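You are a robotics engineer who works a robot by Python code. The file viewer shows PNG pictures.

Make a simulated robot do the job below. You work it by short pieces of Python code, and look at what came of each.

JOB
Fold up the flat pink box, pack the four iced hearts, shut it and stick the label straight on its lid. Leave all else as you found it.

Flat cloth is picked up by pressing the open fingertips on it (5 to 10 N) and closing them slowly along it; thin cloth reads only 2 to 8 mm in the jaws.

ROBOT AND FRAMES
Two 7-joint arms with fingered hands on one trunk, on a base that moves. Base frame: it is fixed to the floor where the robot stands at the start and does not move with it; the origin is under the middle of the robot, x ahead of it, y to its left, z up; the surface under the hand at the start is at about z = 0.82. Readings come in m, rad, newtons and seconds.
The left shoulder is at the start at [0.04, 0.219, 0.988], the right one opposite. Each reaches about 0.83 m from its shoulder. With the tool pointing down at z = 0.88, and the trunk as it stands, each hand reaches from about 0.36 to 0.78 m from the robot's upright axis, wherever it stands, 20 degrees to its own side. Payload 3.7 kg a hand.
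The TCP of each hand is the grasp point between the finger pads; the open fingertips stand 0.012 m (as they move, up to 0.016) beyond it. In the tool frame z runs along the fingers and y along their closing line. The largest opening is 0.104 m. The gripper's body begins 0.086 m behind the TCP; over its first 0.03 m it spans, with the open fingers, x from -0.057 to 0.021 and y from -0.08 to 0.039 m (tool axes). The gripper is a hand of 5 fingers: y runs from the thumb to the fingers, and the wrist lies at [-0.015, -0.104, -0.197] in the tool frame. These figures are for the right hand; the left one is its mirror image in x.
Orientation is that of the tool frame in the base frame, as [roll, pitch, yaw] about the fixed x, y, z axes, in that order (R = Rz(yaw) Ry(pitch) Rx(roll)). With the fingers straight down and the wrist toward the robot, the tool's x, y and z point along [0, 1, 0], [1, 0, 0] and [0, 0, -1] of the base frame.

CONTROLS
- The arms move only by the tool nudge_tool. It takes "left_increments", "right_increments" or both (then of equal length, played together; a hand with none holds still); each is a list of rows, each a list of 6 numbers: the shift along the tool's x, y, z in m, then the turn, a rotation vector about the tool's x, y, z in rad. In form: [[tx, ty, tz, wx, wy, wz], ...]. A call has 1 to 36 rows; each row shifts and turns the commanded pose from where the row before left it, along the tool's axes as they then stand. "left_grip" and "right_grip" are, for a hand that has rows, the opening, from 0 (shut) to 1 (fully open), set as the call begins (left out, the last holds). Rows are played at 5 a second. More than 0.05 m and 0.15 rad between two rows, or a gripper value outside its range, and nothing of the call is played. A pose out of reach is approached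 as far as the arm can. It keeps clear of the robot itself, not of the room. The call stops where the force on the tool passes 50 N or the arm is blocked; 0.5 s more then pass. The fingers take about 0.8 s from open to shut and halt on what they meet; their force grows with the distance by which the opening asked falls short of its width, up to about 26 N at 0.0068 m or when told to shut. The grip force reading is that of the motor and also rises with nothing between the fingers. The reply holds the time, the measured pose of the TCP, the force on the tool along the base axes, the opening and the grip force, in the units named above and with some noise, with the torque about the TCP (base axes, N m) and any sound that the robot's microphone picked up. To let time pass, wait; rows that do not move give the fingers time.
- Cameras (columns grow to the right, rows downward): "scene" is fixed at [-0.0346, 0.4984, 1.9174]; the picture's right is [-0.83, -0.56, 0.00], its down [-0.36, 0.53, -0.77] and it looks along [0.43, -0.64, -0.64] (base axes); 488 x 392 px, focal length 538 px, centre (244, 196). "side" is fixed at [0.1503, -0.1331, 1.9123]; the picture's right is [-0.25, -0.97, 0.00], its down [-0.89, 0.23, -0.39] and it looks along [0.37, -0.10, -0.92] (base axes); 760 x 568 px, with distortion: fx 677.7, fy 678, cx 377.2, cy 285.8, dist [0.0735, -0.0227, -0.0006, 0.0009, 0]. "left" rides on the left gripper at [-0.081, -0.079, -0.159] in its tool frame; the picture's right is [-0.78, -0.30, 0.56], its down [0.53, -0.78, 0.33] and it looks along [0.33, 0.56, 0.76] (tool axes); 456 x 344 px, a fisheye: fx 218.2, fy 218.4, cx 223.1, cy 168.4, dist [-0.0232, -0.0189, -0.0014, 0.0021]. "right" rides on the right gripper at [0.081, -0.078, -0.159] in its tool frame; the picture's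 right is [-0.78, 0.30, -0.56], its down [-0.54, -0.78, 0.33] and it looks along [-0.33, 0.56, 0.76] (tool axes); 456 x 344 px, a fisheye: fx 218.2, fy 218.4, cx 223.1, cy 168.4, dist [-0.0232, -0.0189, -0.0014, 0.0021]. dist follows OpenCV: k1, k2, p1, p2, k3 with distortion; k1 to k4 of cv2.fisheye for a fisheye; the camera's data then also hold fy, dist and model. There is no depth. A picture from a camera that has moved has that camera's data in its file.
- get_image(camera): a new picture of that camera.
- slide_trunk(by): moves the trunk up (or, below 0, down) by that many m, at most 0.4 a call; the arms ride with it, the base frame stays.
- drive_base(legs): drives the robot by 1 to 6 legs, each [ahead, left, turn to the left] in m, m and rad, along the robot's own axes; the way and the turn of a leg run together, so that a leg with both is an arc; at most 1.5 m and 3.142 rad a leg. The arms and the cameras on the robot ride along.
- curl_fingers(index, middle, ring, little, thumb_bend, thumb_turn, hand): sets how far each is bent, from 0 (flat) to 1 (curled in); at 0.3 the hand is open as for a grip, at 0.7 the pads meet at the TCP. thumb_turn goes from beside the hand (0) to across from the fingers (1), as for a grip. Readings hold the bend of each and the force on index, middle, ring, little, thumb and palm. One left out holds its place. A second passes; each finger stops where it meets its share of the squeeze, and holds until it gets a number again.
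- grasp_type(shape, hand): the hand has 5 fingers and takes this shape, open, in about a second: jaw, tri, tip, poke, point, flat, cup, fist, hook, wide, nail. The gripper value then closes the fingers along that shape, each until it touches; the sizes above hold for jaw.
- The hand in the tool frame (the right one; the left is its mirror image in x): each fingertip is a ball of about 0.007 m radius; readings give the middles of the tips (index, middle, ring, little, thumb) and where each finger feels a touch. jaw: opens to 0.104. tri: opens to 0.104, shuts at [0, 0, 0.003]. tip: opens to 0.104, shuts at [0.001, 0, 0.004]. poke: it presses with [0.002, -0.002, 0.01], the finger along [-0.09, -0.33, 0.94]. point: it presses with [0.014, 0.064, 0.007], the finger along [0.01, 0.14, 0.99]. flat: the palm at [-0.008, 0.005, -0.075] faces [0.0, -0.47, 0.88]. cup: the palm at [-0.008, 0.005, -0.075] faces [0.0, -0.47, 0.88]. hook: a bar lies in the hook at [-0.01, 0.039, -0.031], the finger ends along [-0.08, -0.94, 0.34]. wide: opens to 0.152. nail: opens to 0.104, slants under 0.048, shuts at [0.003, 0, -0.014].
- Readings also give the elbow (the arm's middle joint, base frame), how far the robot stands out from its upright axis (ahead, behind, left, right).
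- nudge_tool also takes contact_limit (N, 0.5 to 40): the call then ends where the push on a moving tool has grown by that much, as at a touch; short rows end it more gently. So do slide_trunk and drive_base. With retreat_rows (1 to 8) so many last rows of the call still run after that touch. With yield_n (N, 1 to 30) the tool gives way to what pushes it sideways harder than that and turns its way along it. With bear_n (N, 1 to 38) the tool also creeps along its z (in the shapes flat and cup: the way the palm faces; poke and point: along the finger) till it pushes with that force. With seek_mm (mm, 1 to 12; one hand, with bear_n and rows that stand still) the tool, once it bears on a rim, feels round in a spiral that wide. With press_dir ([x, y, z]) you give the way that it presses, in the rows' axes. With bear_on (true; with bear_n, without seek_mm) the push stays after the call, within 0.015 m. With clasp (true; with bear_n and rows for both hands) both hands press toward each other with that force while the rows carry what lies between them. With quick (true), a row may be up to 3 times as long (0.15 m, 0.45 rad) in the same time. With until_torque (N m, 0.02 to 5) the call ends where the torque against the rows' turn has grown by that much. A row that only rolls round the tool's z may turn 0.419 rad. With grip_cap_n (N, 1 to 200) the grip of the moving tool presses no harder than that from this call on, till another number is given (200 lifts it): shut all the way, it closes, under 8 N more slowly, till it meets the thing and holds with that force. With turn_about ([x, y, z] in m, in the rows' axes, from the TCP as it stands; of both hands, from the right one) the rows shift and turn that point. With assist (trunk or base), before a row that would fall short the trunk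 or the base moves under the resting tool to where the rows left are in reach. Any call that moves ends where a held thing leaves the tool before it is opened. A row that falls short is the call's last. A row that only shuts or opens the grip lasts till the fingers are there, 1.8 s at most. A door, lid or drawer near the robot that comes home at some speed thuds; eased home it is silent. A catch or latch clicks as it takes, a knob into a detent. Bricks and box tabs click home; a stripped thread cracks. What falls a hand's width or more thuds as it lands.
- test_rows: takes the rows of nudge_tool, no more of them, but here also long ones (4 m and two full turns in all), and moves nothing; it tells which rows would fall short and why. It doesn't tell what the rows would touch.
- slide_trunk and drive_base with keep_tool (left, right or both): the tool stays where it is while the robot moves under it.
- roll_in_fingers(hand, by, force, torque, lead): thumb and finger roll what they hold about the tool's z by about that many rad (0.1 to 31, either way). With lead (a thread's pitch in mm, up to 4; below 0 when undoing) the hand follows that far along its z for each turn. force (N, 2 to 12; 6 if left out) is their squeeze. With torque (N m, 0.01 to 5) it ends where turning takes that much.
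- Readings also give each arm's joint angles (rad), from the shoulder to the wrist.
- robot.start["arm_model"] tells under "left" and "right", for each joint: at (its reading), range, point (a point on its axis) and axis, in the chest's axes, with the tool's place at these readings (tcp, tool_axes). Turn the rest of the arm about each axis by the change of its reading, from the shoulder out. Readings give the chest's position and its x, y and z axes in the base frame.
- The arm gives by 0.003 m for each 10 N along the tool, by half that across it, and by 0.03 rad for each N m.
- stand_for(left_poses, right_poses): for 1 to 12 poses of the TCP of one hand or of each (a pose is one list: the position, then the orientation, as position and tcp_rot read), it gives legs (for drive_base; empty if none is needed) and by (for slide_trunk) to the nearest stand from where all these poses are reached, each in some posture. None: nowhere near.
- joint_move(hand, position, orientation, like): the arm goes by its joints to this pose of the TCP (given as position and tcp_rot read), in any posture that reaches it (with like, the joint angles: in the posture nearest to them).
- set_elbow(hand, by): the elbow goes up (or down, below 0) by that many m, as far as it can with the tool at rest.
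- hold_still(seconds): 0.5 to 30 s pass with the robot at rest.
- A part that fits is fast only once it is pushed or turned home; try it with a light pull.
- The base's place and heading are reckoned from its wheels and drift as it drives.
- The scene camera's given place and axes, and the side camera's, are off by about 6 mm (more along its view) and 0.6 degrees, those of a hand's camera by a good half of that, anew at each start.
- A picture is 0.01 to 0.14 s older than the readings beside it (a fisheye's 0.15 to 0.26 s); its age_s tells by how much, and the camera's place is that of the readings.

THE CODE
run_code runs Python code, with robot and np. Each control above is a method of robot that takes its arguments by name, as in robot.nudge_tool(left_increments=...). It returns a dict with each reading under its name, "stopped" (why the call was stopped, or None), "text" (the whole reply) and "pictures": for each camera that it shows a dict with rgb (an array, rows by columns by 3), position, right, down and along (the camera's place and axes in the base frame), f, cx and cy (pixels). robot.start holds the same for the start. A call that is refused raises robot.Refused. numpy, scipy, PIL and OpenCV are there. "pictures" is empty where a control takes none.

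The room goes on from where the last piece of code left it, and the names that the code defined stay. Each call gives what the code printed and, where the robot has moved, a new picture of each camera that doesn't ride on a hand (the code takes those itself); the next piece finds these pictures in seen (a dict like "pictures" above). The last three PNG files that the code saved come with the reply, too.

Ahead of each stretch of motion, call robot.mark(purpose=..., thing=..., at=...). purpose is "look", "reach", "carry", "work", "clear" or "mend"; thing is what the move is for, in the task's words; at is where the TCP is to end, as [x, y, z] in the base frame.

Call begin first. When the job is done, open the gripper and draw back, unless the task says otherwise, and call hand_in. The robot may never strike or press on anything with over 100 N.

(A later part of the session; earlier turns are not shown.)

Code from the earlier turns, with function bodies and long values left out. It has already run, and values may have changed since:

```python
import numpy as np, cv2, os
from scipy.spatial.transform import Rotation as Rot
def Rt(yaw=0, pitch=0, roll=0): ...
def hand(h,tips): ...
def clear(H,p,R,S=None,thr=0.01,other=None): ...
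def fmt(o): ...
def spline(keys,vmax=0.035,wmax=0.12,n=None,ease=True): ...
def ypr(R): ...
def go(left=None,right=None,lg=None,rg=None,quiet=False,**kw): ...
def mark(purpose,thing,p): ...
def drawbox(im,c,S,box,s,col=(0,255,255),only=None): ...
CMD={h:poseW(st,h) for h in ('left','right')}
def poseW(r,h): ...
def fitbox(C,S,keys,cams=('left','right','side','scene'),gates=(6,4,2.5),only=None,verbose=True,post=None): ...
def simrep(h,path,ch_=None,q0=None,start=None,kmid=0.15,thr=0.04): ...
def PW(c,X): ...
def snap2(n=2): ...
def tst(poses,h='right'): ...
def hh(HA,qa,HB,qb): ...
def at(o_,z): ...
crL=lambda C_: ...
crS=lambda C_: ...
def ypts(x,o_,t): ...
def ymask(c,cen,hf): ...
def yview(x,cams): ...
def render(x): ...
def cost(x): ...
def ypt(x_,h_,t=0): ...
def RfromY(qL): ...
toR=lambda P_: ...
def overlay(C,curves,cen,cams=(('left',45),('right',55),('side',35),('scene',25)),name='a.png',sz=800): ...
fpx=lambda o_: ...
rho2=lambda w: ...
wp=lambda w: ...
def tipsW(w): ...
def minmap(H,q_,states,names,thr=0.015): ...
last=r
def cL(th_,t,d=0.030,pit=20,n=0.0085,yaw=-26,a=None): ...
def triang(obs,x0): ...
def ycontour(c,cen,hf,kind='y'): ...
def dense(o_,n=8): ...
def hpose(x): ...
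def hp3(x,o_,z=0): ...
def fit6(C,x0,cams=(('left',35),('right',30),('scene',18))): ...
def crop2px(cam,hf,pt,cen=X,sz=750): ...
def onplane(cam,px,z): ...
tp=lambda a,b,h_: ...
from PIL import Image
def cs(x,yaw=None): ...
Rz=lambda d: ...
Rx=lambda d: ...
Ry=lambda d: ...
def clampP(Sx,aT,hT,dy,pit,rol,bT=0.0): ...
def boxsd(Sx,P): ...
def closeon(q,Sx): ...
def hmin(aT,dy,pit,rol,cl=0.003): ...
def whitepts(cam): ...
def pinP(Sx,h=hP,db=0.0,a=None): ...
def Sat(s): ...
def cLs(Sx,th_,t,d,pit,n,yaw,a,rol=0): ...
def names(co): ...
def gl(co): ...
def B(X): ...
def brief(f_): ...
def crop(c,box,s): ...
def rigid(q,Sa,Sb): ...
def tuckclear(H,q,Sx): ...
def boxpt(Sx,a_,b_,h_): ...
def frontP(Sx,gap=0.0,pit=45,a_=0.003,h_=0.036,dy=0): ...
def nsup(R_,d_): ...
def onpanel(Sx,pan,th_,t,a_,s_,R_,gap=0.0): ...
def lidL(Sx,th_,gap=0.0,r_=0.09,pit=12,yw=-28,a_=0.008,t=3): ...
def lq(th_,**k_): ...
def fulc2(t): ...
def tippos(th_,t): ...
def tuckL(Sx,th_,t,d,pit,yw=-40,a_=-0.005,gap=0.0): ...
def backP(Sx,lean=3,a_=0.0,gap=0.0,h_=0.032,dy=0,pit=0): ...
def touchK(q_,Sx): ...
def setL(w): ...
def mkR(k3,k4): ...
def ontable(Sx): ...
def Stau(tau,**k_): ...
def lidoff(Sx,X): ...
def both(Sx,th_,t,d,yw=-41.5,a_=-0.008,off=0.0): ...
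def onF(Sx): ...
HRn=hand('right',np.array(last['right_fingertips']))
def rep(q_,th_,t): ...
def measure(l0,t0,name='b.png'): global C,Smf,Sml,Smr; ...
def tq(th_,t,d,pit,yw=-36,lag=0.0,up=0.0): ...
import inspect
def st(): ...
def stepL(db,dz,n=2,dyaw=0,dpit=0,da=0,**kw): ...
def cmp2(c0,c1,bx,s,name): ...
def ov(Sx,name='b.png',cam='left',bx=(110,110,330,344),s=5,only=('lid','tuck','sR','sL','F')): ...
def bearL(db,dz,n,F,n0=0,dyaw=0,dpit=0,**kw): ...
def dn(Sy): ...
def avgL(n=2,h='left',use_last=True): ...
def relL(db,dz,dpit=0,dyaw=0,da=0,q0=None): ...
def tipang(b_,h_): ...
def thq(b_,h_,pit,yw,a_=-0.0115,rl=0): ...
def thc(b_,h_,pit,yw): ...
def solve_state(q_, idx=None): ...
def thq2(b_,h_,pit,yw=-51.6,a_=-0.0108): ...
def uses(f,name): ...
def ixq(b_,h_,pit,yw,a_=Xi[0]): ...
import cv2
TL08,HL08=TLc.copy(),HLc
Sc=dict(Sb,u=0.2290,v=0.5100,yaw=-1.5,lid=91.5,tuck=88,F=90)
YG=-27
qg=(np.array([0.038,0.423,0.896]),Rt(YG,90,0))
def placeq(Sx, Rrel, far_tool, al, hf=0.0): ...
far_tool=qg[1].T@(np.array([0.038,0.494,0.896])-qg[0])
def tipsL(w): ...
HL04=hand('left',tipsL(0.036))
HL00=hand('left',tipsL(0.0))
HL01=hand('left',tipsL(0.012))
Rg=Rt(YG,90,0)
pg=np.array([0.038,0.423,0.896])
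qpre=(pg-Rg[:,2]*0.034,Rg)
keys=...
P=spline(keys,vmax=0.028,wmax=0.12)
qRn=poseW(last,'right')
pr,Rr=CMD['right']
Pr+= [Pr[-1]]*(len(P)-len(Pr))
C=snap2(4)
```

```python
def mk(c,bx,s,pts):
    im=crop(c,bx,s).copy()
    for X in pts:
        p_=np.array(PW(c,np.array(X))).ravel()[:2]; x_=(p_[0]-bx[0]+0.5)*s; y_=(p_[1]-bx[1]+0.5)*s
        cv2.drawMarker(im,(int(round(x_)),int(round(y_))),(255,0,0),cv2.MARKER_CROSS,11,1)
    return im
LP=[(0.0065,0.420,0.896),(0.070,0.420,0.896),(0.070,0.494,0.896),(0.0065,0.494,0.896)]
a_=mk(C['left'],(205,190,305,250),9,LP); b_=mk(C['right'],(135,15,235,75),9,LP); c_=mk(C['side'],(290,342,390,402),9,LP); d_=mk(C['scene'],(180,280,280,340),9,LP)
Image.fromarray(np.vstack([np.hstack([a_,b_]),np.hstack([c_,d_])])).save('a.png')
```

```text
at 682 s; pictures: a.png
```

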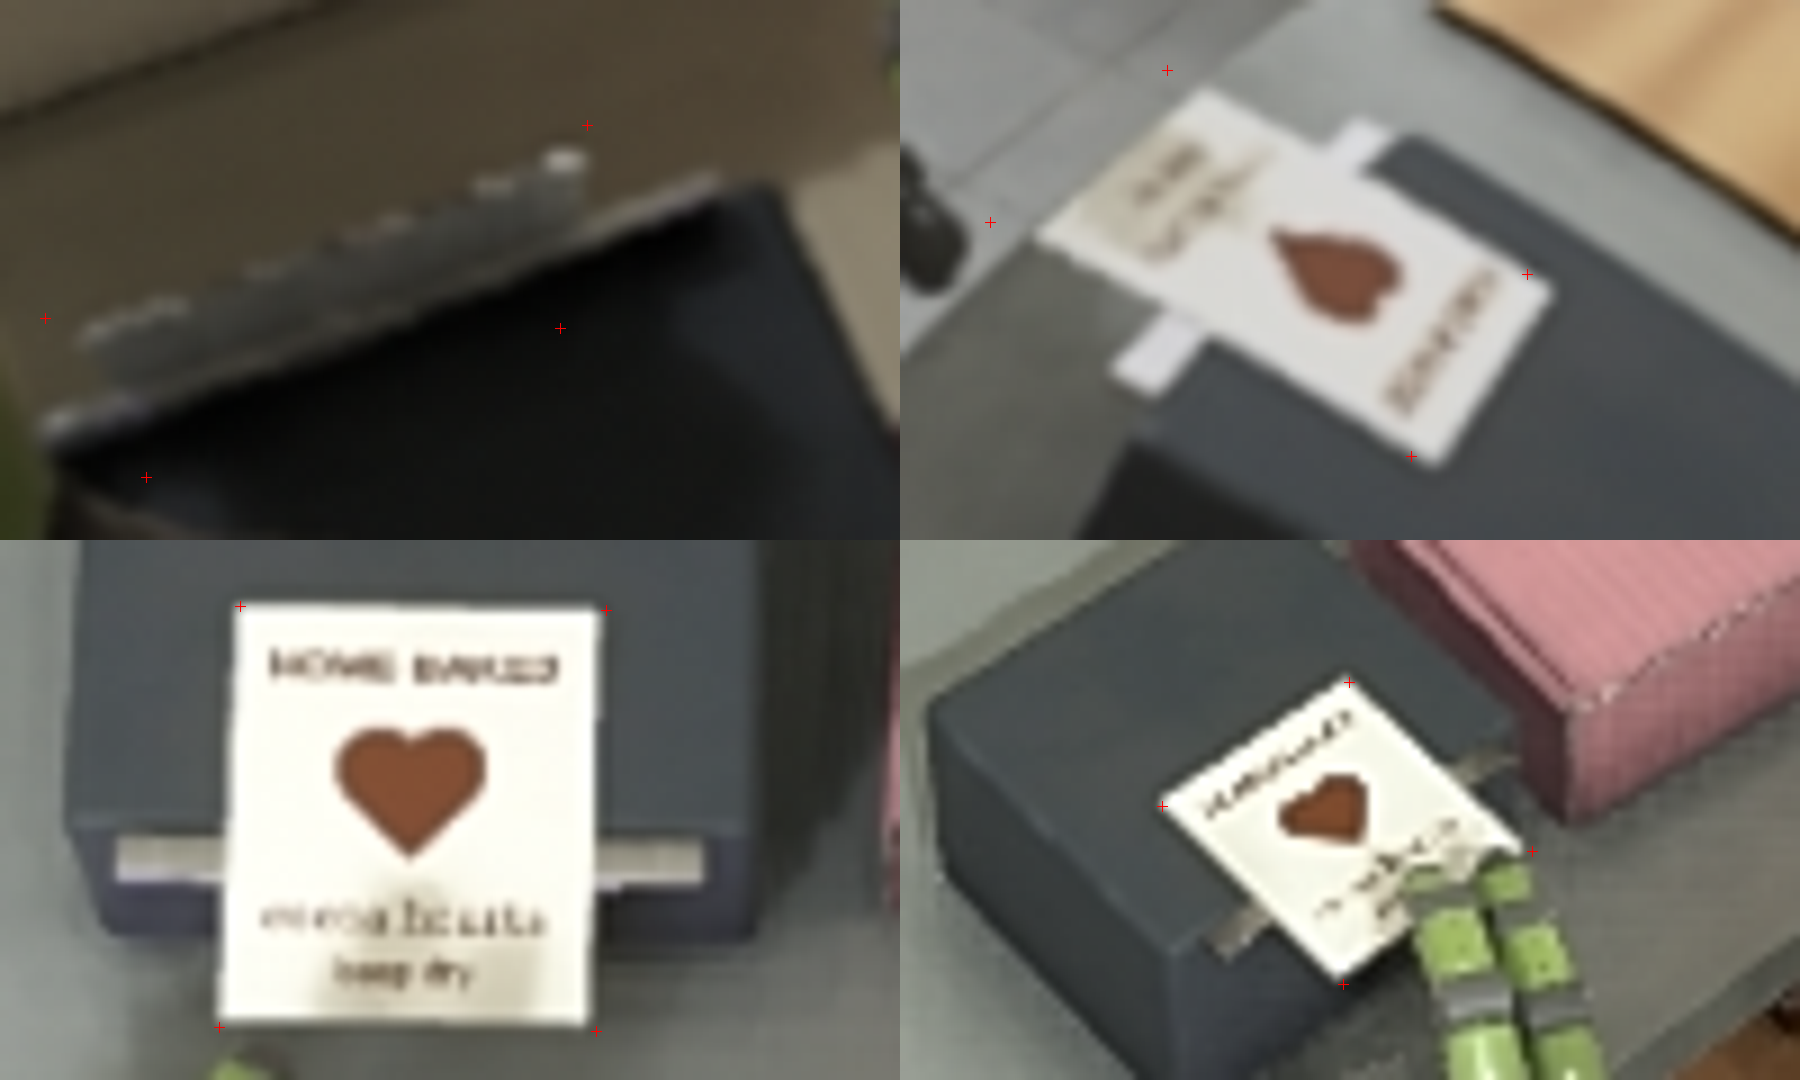

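```python
from scipy.optimize import least_squares
def px(bx,s,x_,y_): return np.array([bx[0]+x_/s-0.5,bx[1]+y_/s-0.5])
obsL={'left':{0:px((205,190),9,80,331),1:px((205,190),9,586,151)},
 'right':{0:px((135,15),9,305,88),1:px((135,15),9,135,233),2:px((135,15),9,537,466),3:px((135,15),9,653,291)},
 'side':{0:px((290,342),9,218,481),1:px((290,342),9,591,485),2:px((290,342),9,601,68),3:px((290,342),9,236,63)},
 'scene':{0:px((180,280),9,440,441),1:px((180,280),9,624,311),2:px((180,280),9,449,136),3:px((180,280),9,260,264)}}
LW,LLn=0.0625,0.0735
def labc(x,w=None,l=None):
    w=w or LW; l=l or LLn
    R_=Rot.from_euler('ZXY',[x[3],x[4] if len(x)>4 else 0,x[5] if len(x)>5 else 0],degrees=True).as_matrix()
    return np.array(x[:3])+np.array([[-w/2,-l/2,0],[w/2,-l/2,0],[w/2,l/2,0],[-w/2,l/2,0]])@R_.T
def fitlab(cams,Cx,ob,x0,free=(0,1,2,3)):
    x0=np.array(x0,float)
    def f(y):
        x=x0.copy(); x[list(free)]=y; K_=labc(x)
        return np.concatenate([np.array(PW(Cx[c],K_[i])).ravel()[:2]-p_ for c in cams for i,p_ in ob[c].items()])
    o=least_squares(f,x0[list(free)],x_scale=np.array([1e-3,1e-3,1e-3,1,1,1])[list(free)]); x=x0.copy(); x[list(free)]=o.x
    return x,np.sqrt(np.mean(o.fun**2))
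for cams in [('left','side'),('left','side','scene'),('left','right'),('side','scene'),('left','right','side','scene'),('left',),('right',)]:
    x,e=fitlab(cams,C,obsL,[0.038,0.458,0.895,0],(0,1,2,3) if len(cams)>1 else (0,1,2)); print(cams,x.round(4),round(e,2),'front v',round(x[1]-LLn/2,4))
pl,Rl=poseW(last,'left'); tp=[pl+Rl@np.array(t_) for t_ in last['left_fingertips']]
Image.fromarray(np.hstack([mk(C['side'],(290,380,360,440),12,tp),mk(C['scene'],(210,300,280,360),12,tp)])).save('a.png')
```

```text
('left', 'side') [0.0382 0.4585 0.8939 0.8078] 0.79 front v 0.4218
('left', 'side', 'scene') [0.0384 0.4587 0.8941 0.4746] 0.67 front v 0.4219
('left', 'right') [ 0.0392  0.4634  0.8965 -0.2621] 0.8 front v 0.4267
('side', 'scene') [ 0.0376  0.4575  0.8971 -0.0483] 0.23 front v 0.4207
('left', 'right', 'side', 'scene') [0.038  0.4605 0.8951 0.2513] 1.17 front v 0.4237
('left',) [0.04   0.4691 0.8978 0.    ] 0.04 front v 0.4324
('right',) [0.0307 0.4624 0.8918 0.    ] 0.34 front v 0.4256
at 682 s; pictures: a.png
```

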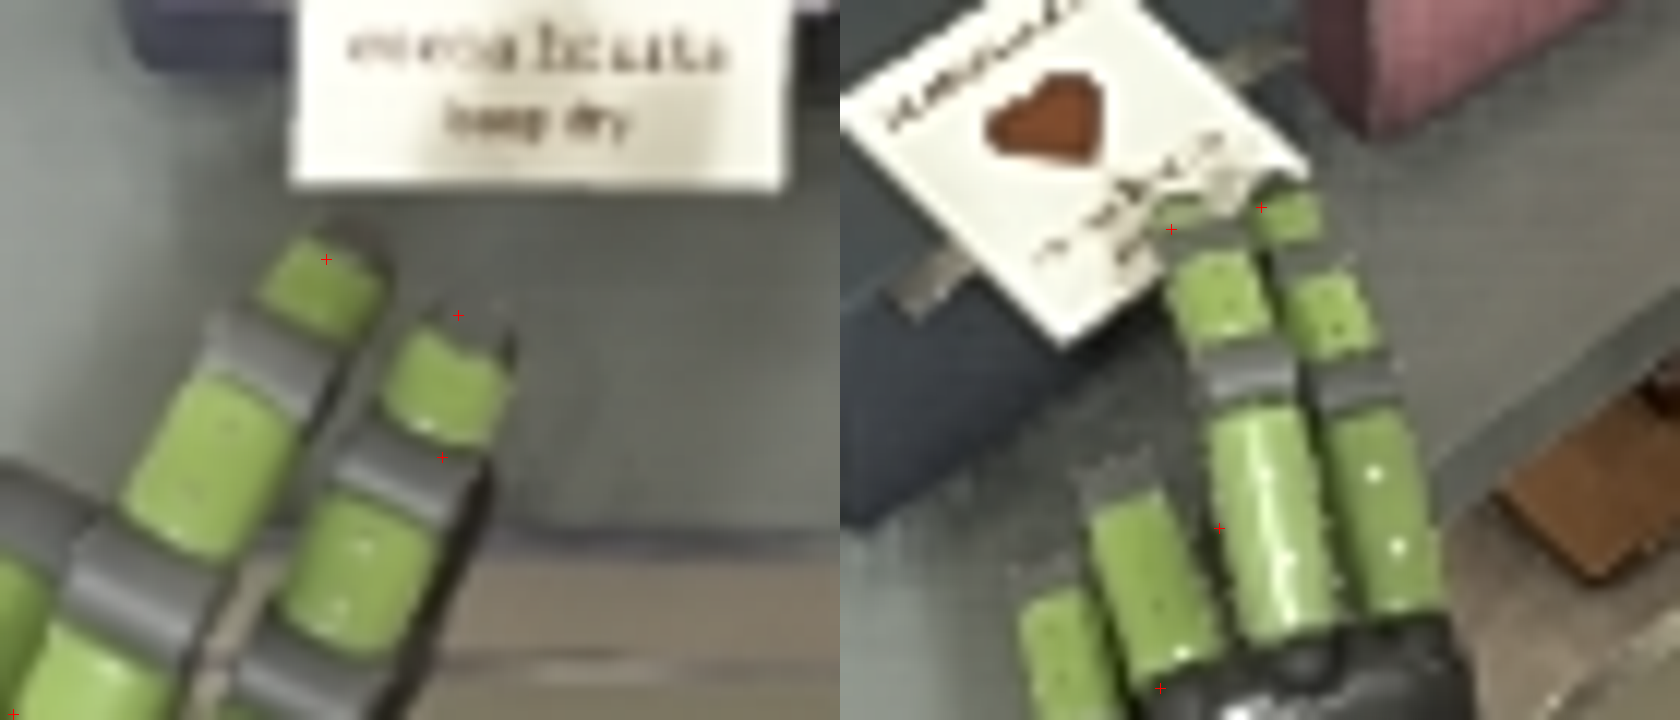

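```python
pg=np.array([0.0368,0.4305,0.8945]); qg=(pg,Rg)
P=spline([CMD['left'],qg],vmax=0.012)
print(len(P),fmt(clear(hand('left',tipsL(0.024)),*qg,Sc,0.015)))
mark('reach','label',pg)
r=go(left=P,lg=0.024/0.104)
C_prev=C; C=snap2(4)
LP=labc([0.0385,0.4617,0.895,0.2]); pl,Rl=poseW(last,'left'); tp=[pl+Rl@np.array(t_) for t_ in last['left_fingertips']]
print(np.round(last['left_fingertips'],4))
a_=mk(C['left'],(180,150,300,250),7,list(LP)+tp); b_=mk(C['right'],(115,0,235,100),7,list(LP)+tp); c_=mk(C['side'],(280,340,400,430),7,list(LP)+tp); d_=mk(C['scene'],(170,270,290,360),7,list(LP)+tp)
Image.fromarray(np.vstack([np.hstack([a_,b_]),np.hstack([c_,d_])])).save('a.png')
```

```text
5 disp/thumb:14 label/index:10 label/little:13 label/little1:13 label/middle:10 label/ring:4 label/ring1:6 label/thumb:12
t=683.2 stopped=None
  left p [0.0366 0.432  0.8934] ypr [-27.   90.2  -0.3] dcmd [-0.2  1.5 -1.1] F [-0.5  0.5  0.1] w 0.0232 ff [0.1, 0.0, 0.0, 0.0, 0.0, 0.1] elb [-0.29   0.173  0.96 ] m0.51 sw64
  right p [0.2403 0.5711 0.9094] ypr [83.1 -0.  -0.3] dcmd [ 2.1 -0.9 -1.5] F [-0.6 -0.3 -0.3] w 0.0959 ff [0.1, 0.0, 0.1, 0.0, 0.0, 0.1] elb [0.353 0.283 1.117] m0.56 sw58
  > left joints allow a turn about the tool's z of: [1.745, -0.873] | stops so far: 1
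[[-0.0079  0.016   0.0031]
 [ 0.0088  0.0169  0.0024]
 [ 0.0247 -0.0068 -0.0557]
 [ 0.0365 -0.0076 -0.0624]
 [-0.0007 -0.0153  0.0025]]
at 683 s; pictures: scene, side, a.png
```

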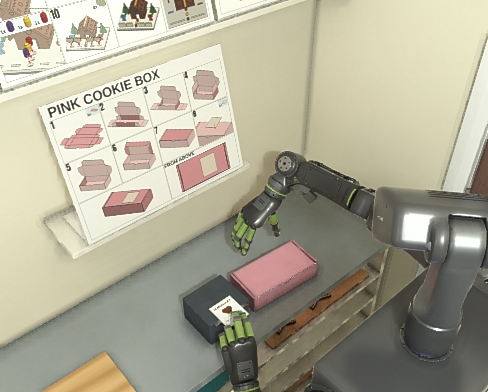

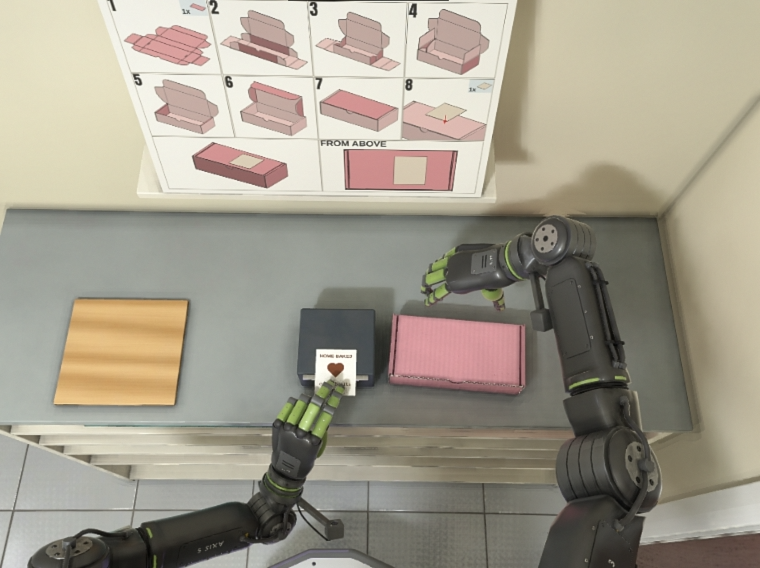

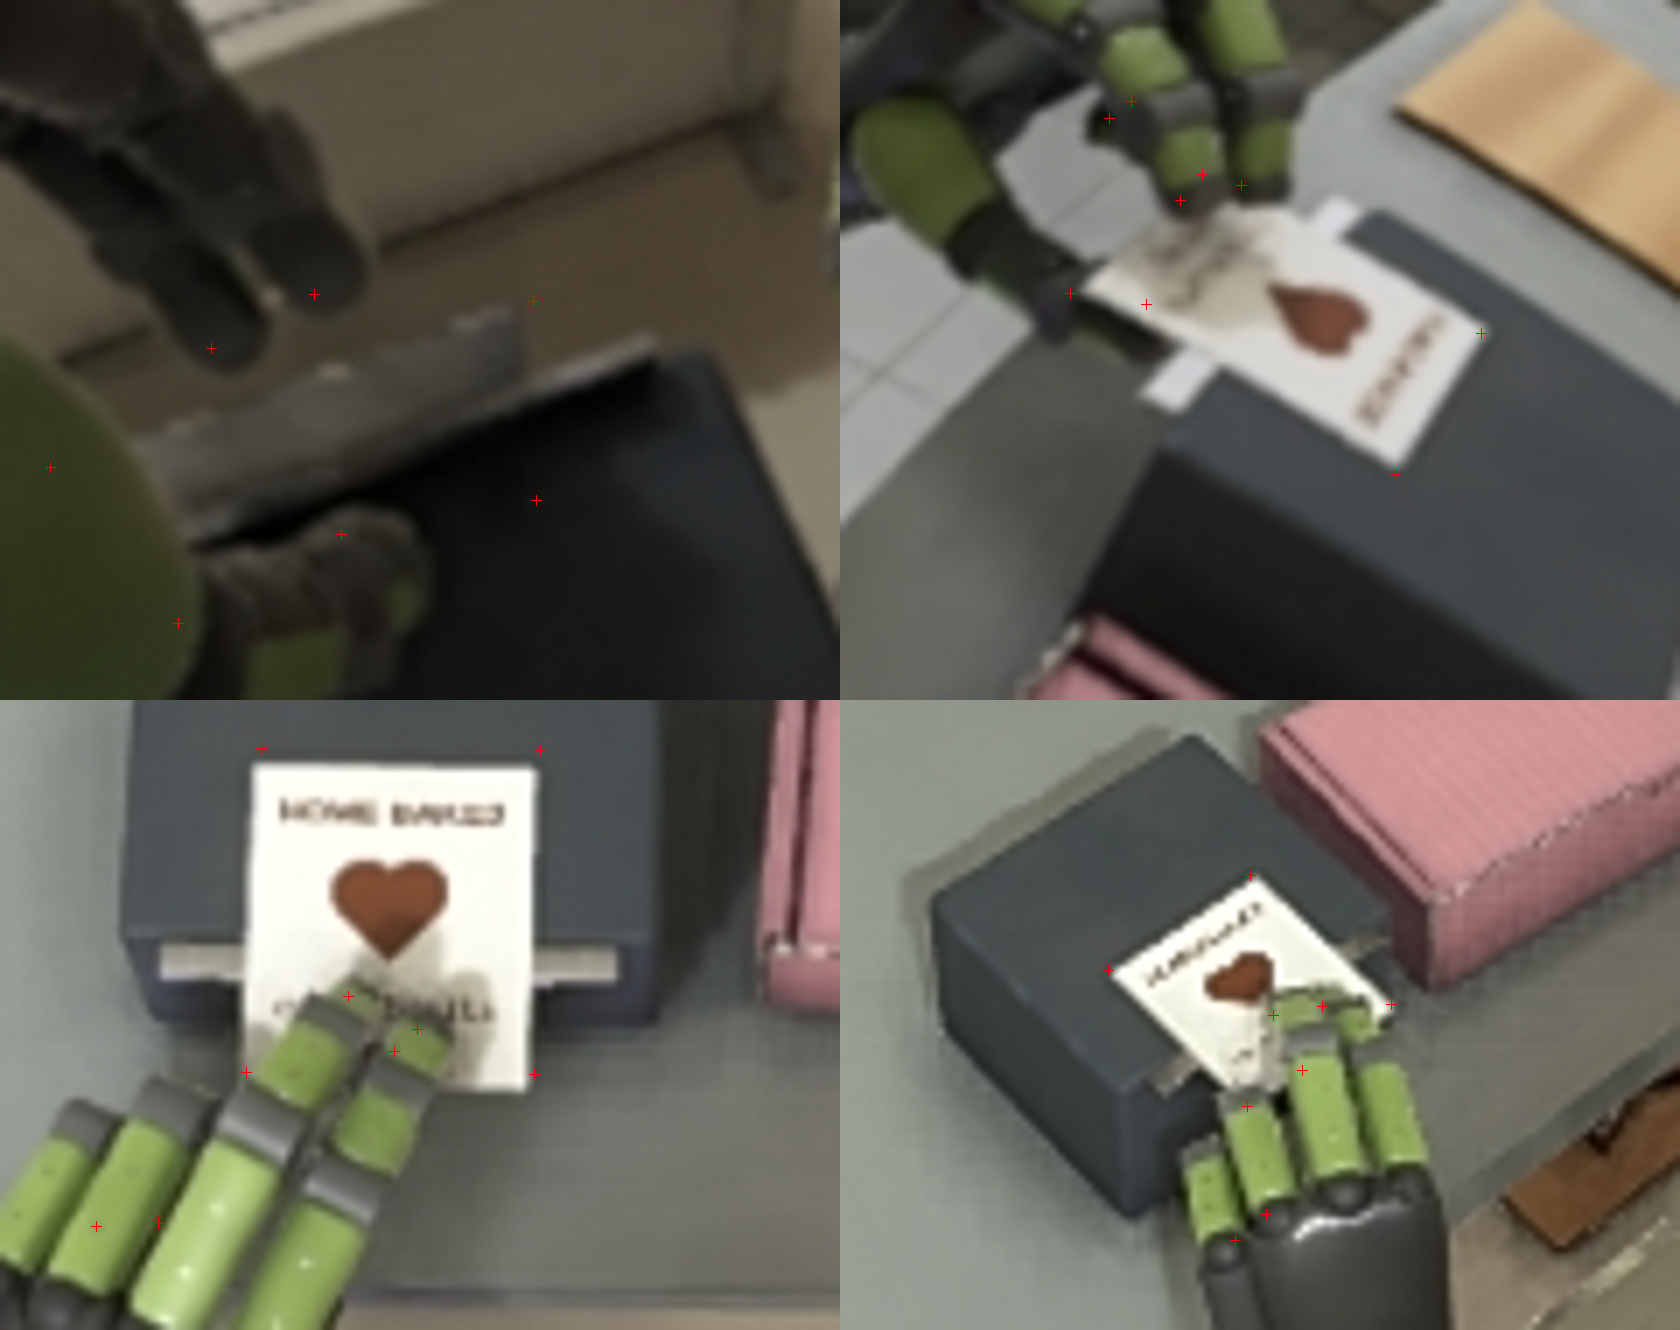

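```python
mark('reach','label',pg)
q_=(CMD['left'][0]+np.array([0,0,0.0008]),CMD['left'][1])
r=go(left=[q_,q_,q_],lg=0.0,grip_cap_n=10)
C_prev=C; C=snap2(4)
pl,Rl=poseW(last,'left'); tp=[pl+Rl@np.array(t_) for t_ in last['left_fingertips']]
print(np.round(last['left_fingertips'],4),last['left_grasp_force'])
def quad(name='a.png',pts=(),bl=(180,150,300,250),br=(115,0,235,100),bs=(280,340,400,430),bc=(170,270,290,360)):
    a_=mk(C['left'],bl,7,pts); b_=mk(C['right'],br,7,pts); c_=mk(C['side'],bs,7,pts); d_=mk(C['scene'],bc,7,pts)
    Image.fromarray(np.vstack([np.hstack([a_,b_]),np.hstack([c_,d_])])).save(name)
quad(pts=list(LP))
```

```text
t=684.9 stopped=None
  left p [0.0364 0.433  0.8949] ypr [-27.   90.2  -0.3] dcmd [-0.4  2.5 -0.4] F [0.9 1.2 0.6] w 0.0001 ff [5.2, 4.0, 0.0, 0.0, 7.4, 0.1] elb [-0.295  0.172  0.962] m0.51 sw64
  right p [0.2403 0.5712 0.9095] ypr [83.1 -0.  -0.3] dcmd [ 2.2 -0.8 -1.4] F [-0.1  0.2  0.5] w 0.0959 ff [0.0, 0.1, 0.0, 0.0, 0.0, 0.0] elb [0.353 0.283 1.117] m0.56 sw58
  > left_touch: [[-0.0091, -0.001, 0.0045], [0.0096, -0.0001, 0.0038], -, -, [0.0002, -0.0012, 0.002]] | left joints allow a turn about the tool's z of: [1.745, -0.873] | stops so far: 1
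[[-0.0093  0.0042  0.004 ]
 [ 0.0089  0.0051  0.0039]
 [ 0.0249 -0.0063 -0.0597]
 [ 0.0361 -0.0082 -0.066 ]
 [-0.0004 -0.0068  0.0021]] 10.3
at 685 s; pictures: scene, side, a.png
```

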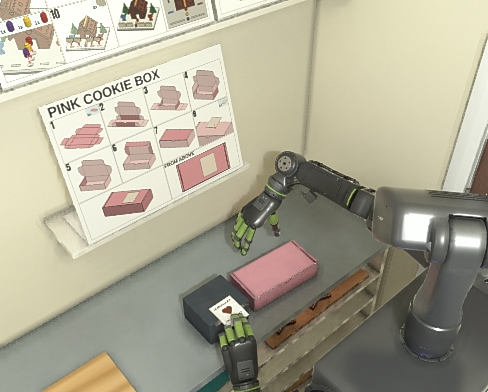

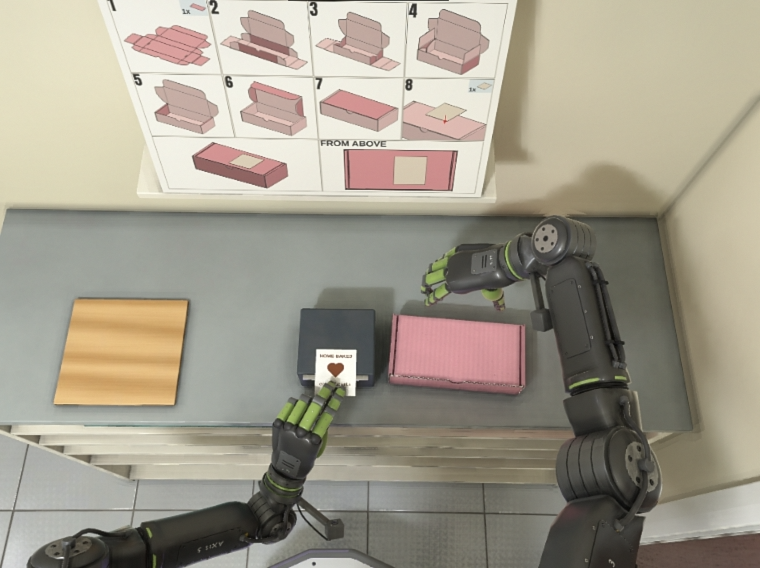

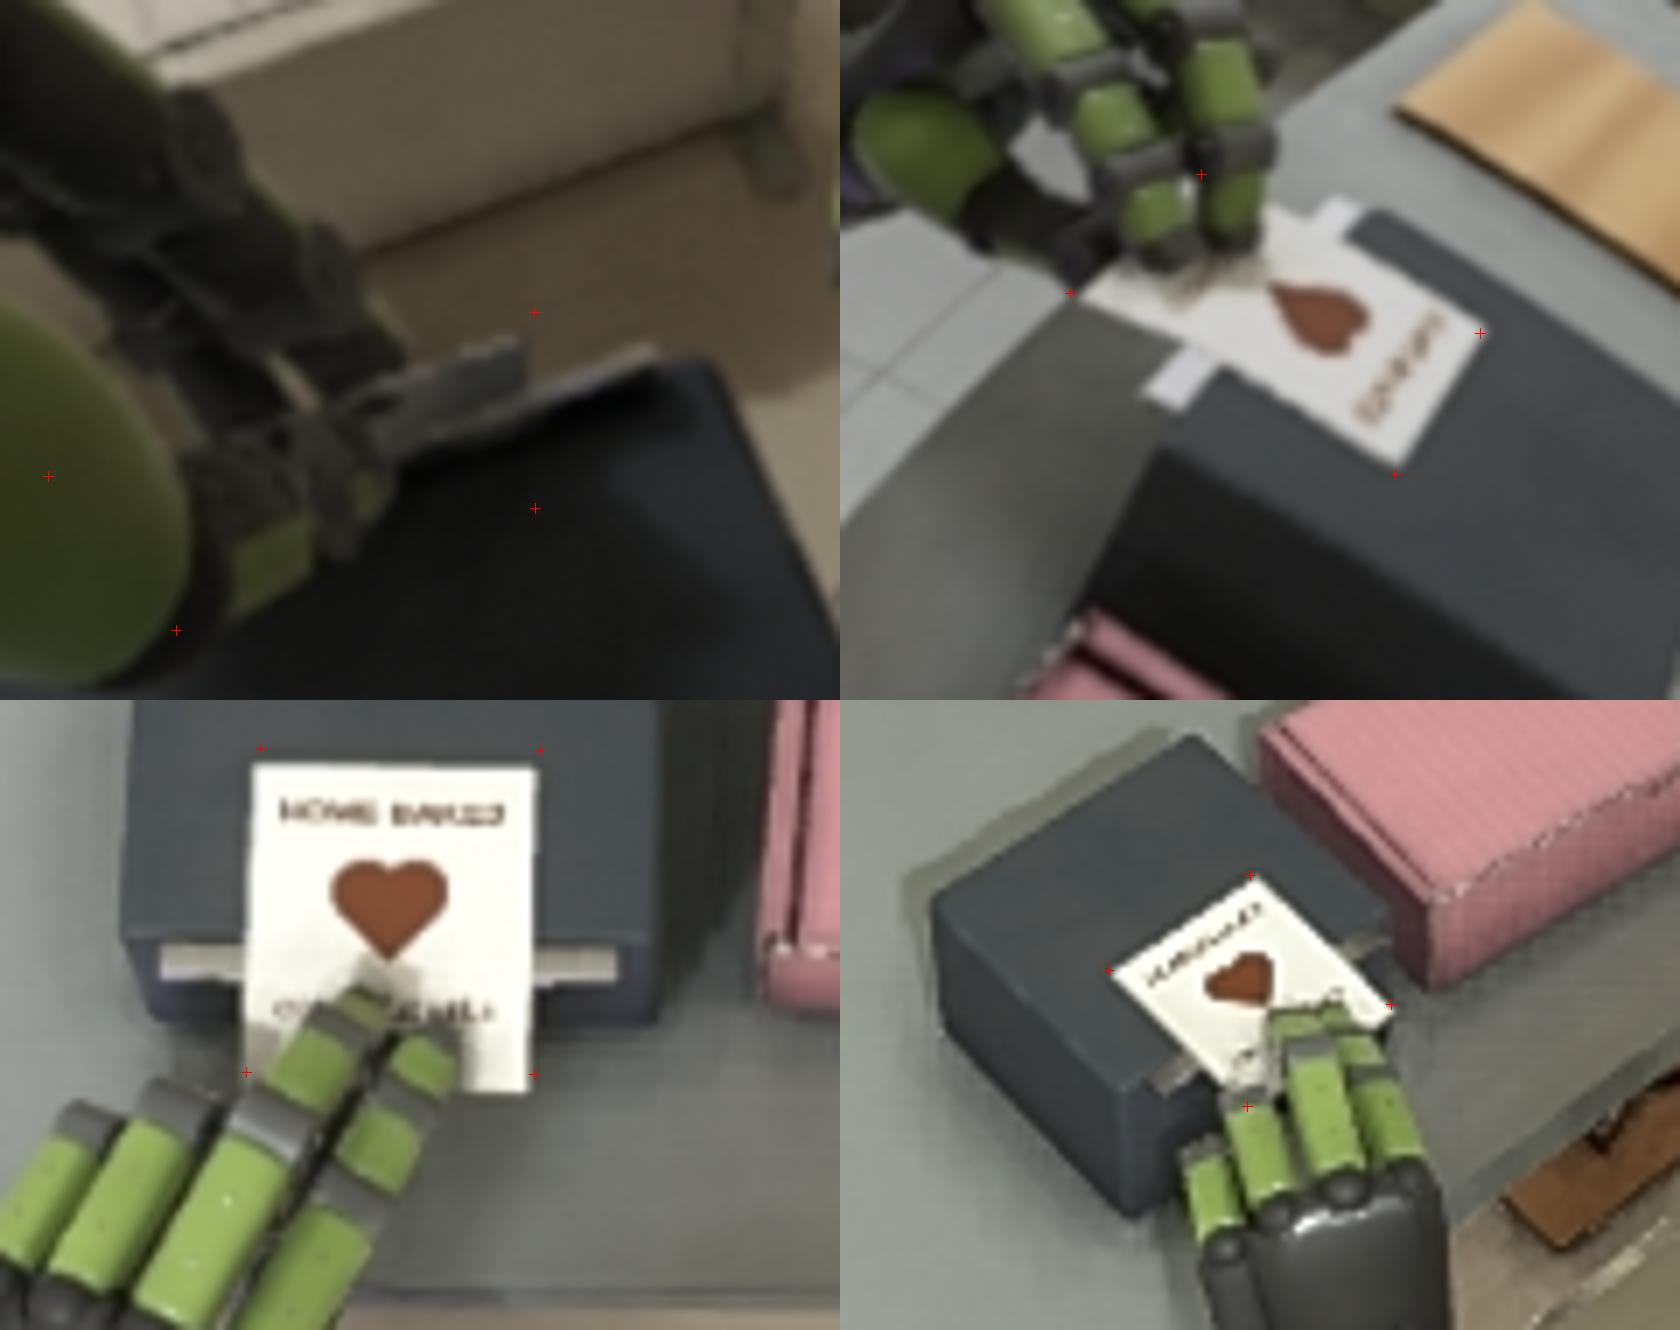

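```python
qgr=poseW(last,'left')
p0=CMD['left'][0]
P=[(p0+np.array([0,-dv,dz]),Rg) for dv,dz in [(0.001,0.0015),(0.0025,0.004),(0.005,0.0075),(0.008,0.0115),(0.012,0.0155),(0.016,0.019)]]
mark('work','label',P[-1][0])
r=go(left=P,contact_limit=6)
C_prev=C; C=snap2(4)
print(np.round(last['left_fingertips'],4),last['left_grasp_force'])
quad(bl=(180,150,300,250))
```

```text
t=686.5 stopped=None
  left p [0.0367 0.4154 0.9138] ypr [-26.8  90.2  -0.3] dcmd [-0.1  0.9 -0.5] F [-0.3 -0.4 -0.3] w 0.0001 ff [4.7, 3.8, 0.1, 0.0, 8.7, 0.0] elb [-0.309  0.167  0.965] m0.60 sw62
  right p [0.2401 0.571  0.9096] ypr [83.1 -0.  -0.3] dcmd [ 1.9 -1.  -1.3] F [-0.5 -0.3  0. ] w 0.0959 ff [0.1, 0.1, 0.0, 0.0, 0.0, 0.1] elb [0.355 0.284 1.119] m0.56 sw58
  > left_touch: [[-0.0087, -0.0007, 0.0039], [0.0092, -0.0006, 0.0027], -, -, [0.0001, -0.0008, 0.0026]] | left joints allow a turn about the tool's z of: [1.571, -1.047] | stops so far: 1
[[-0.0081  0.0037  0.0038]
 [ 0.0095  0.0048  0.0024]
 [ 0.0253 -0.005  -0.066 ]
 [ 0.0373 -0.0061 -0.0701]
 [-0.0004 -0.0068  0.0021]] 10.2
at 686 s; pictures: scene, side, a.png
```

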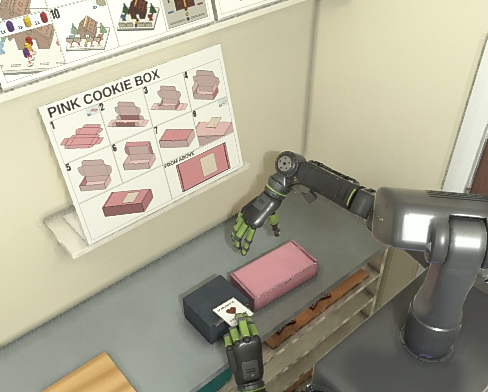

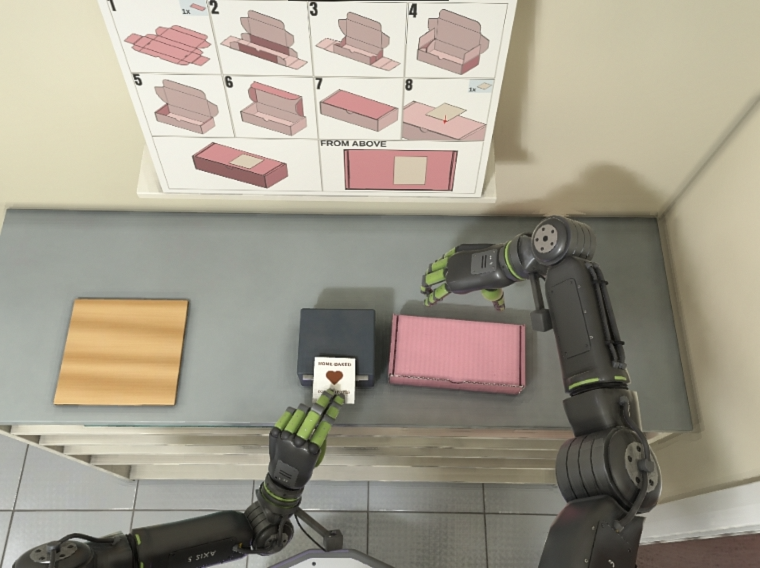

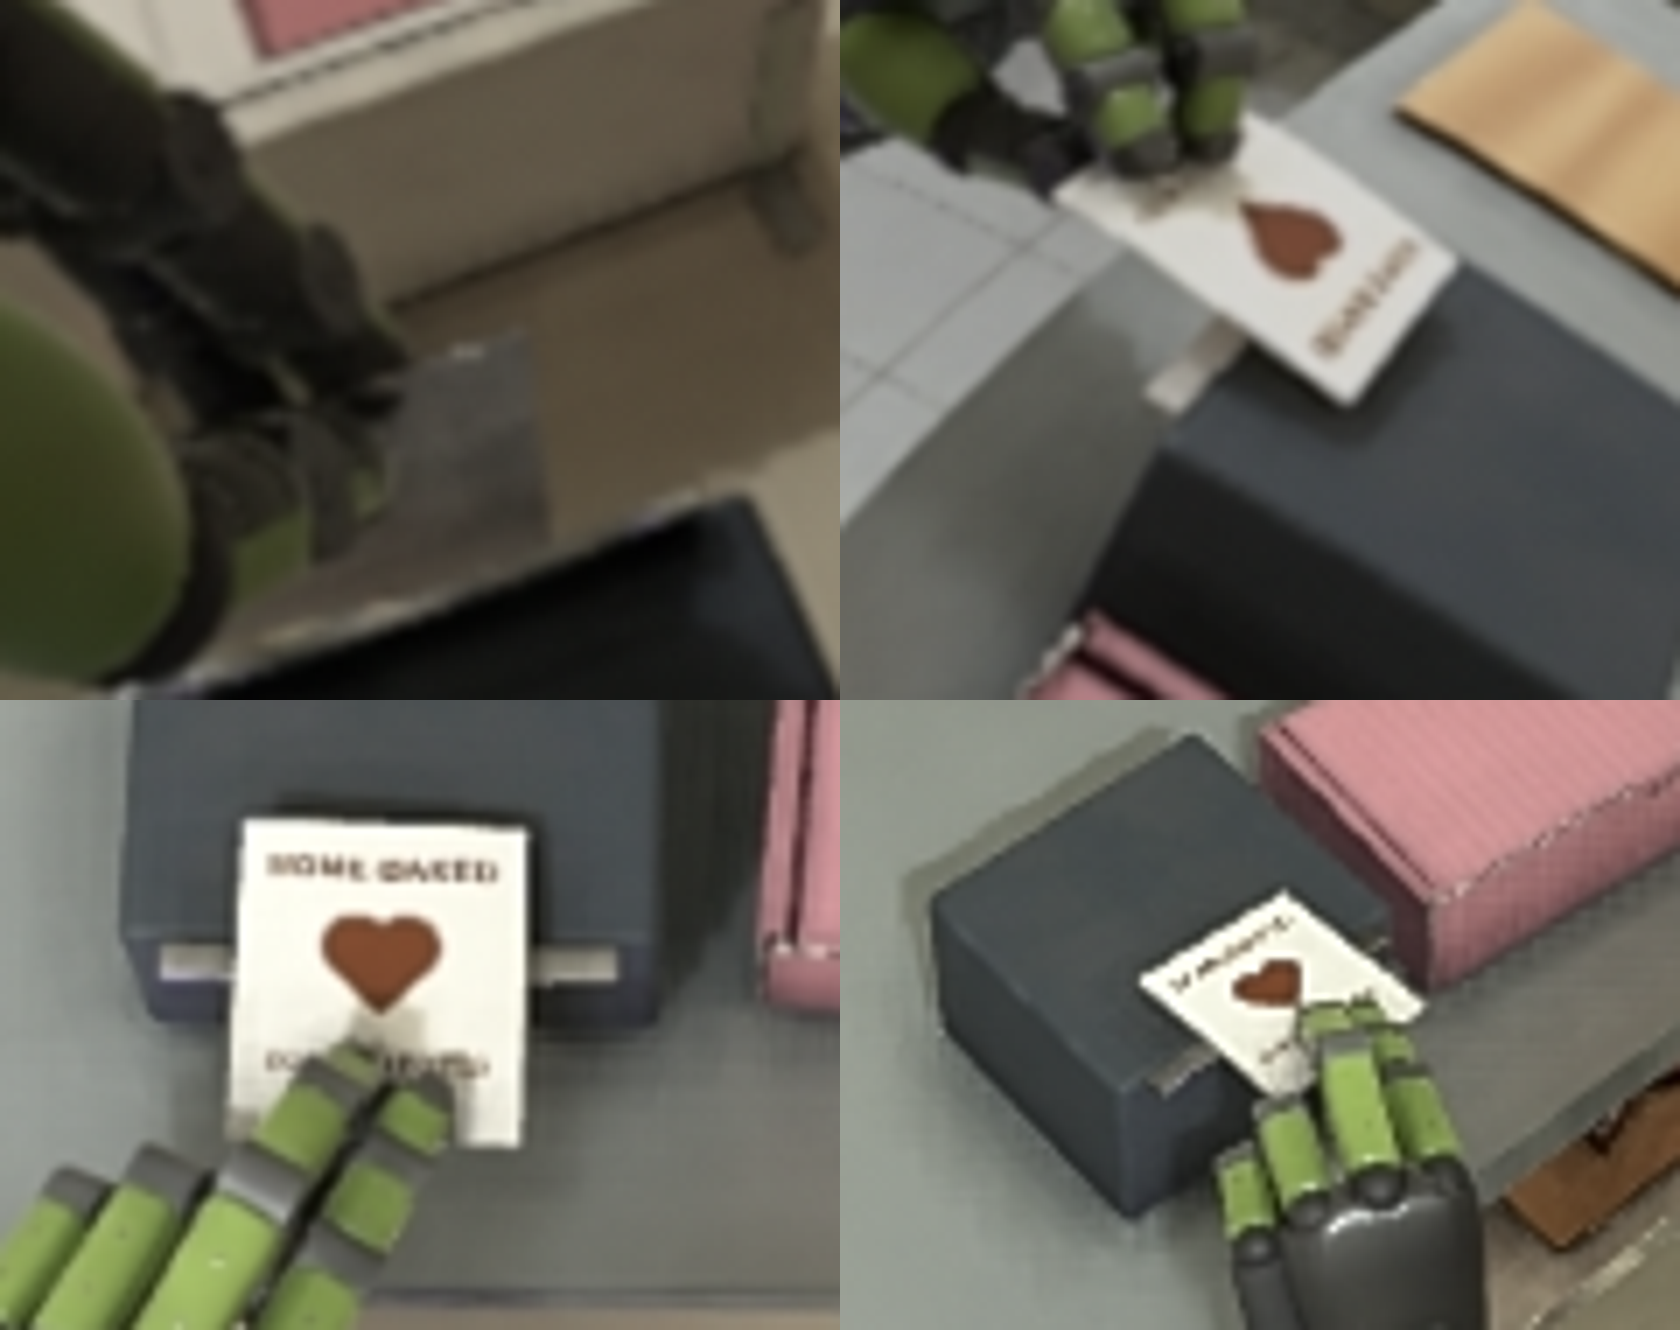

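```python
ob2={'right':{1:px((115,0),7,216,195),2:px((115,0),7,510,407),3:px((115,0),7,617,262)},
 'side':{0:px((280,340),7,227,441),1:px((280,340),7,521,447),2:px((280,340),7,527,128),3:px((280,340),7,244,119)},
 'scene':{1:px((170,270),7,585,305),2:px((170,270),7,445,191),3:px((170,270),7,299,278)}}
ob1={k_:obsL[k_] for k_ in ('right','side','scene')}
x1,e1=fitlab(('right','side','scene'),C,ob1,[0.038,0.46,0.895,0,0,0],(0,1,2,3,4,5)); print(x1.round(4),e1)
x2,e2=fitlab(('right','side','scene'),C,ob2,[0.038,0.445,0.908,0,-8,0],(0,1,2,3,4,5)); print(x2.round(4),e2)
print('hand moved',(poseW(last,'left')[0]-qgr[0]).round(4)); print((labc(x2)-labc(x1)).round(4))
for cams,s0 in [(('right',),dict(Sc,u=0.228,v=0.510,yaw=-4)),(('side',),dict(Sc,u=0.229,v=0.507,yaw=-4)),(('side','scene'),dict(Sc,u=0.229,v=0.507,yaw=-4))]:
    o_=fitbox(C,s0,['u','v','yaw'],cams,gates=(5,3,2),verbose=False); print(cams,{k_:round(float(o_[k_]),4) for k_ in('u','v','yaw')})
    if cams==('right',): Sr=o_
    else: Sf=o_
im0=crop(C['right'],(30,70,240,320),4); drawbox(im0,C['right'],Sr,(30,70,240,320),4,only=('lid','sR','sL','F'))
im1=crop(C['side'],(375,295,540,410),6); drawbox(im1,C['side'],Sf,(375,295,540,410),6,only=('lid','sR','sL','F'))
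cv=np.zeros((1000,840+990,3),np.uint8); cv[:,:840]=im0; cv[:690,840:]=im1; Image.fromarray(cv).save('a.png')
```

```text
[ 0.0372  0.4602  0.8955 -0.4363 -0.0265 -0.7388] 1.091156282559004
[ 0.0365  0.4448  0.9082  0.4381 -6.6621  2.5986] 1.3906649518052554
hand moved [ 0.0003 -0.0176  0.0189]
[[-0.0001 -0.0154  0.0188]
 [-0.0002 -0.0148  0.0152]
 [-0.0013 -0.0153  0.0067]
 [-0.0012 -0.0159  0.0103]]
('right',) {'u': 0.2309, 'v': 0.5065, 'yaw': -5.2}
('side',) {'u': 0.2323, 'v': 0.5036, 'yaw': -4.2}
('side', 'scene') {'u': 0.2322, 'v': 0.5037, 'yaw': -4.2}
at 686 s; pictures: a.png
```

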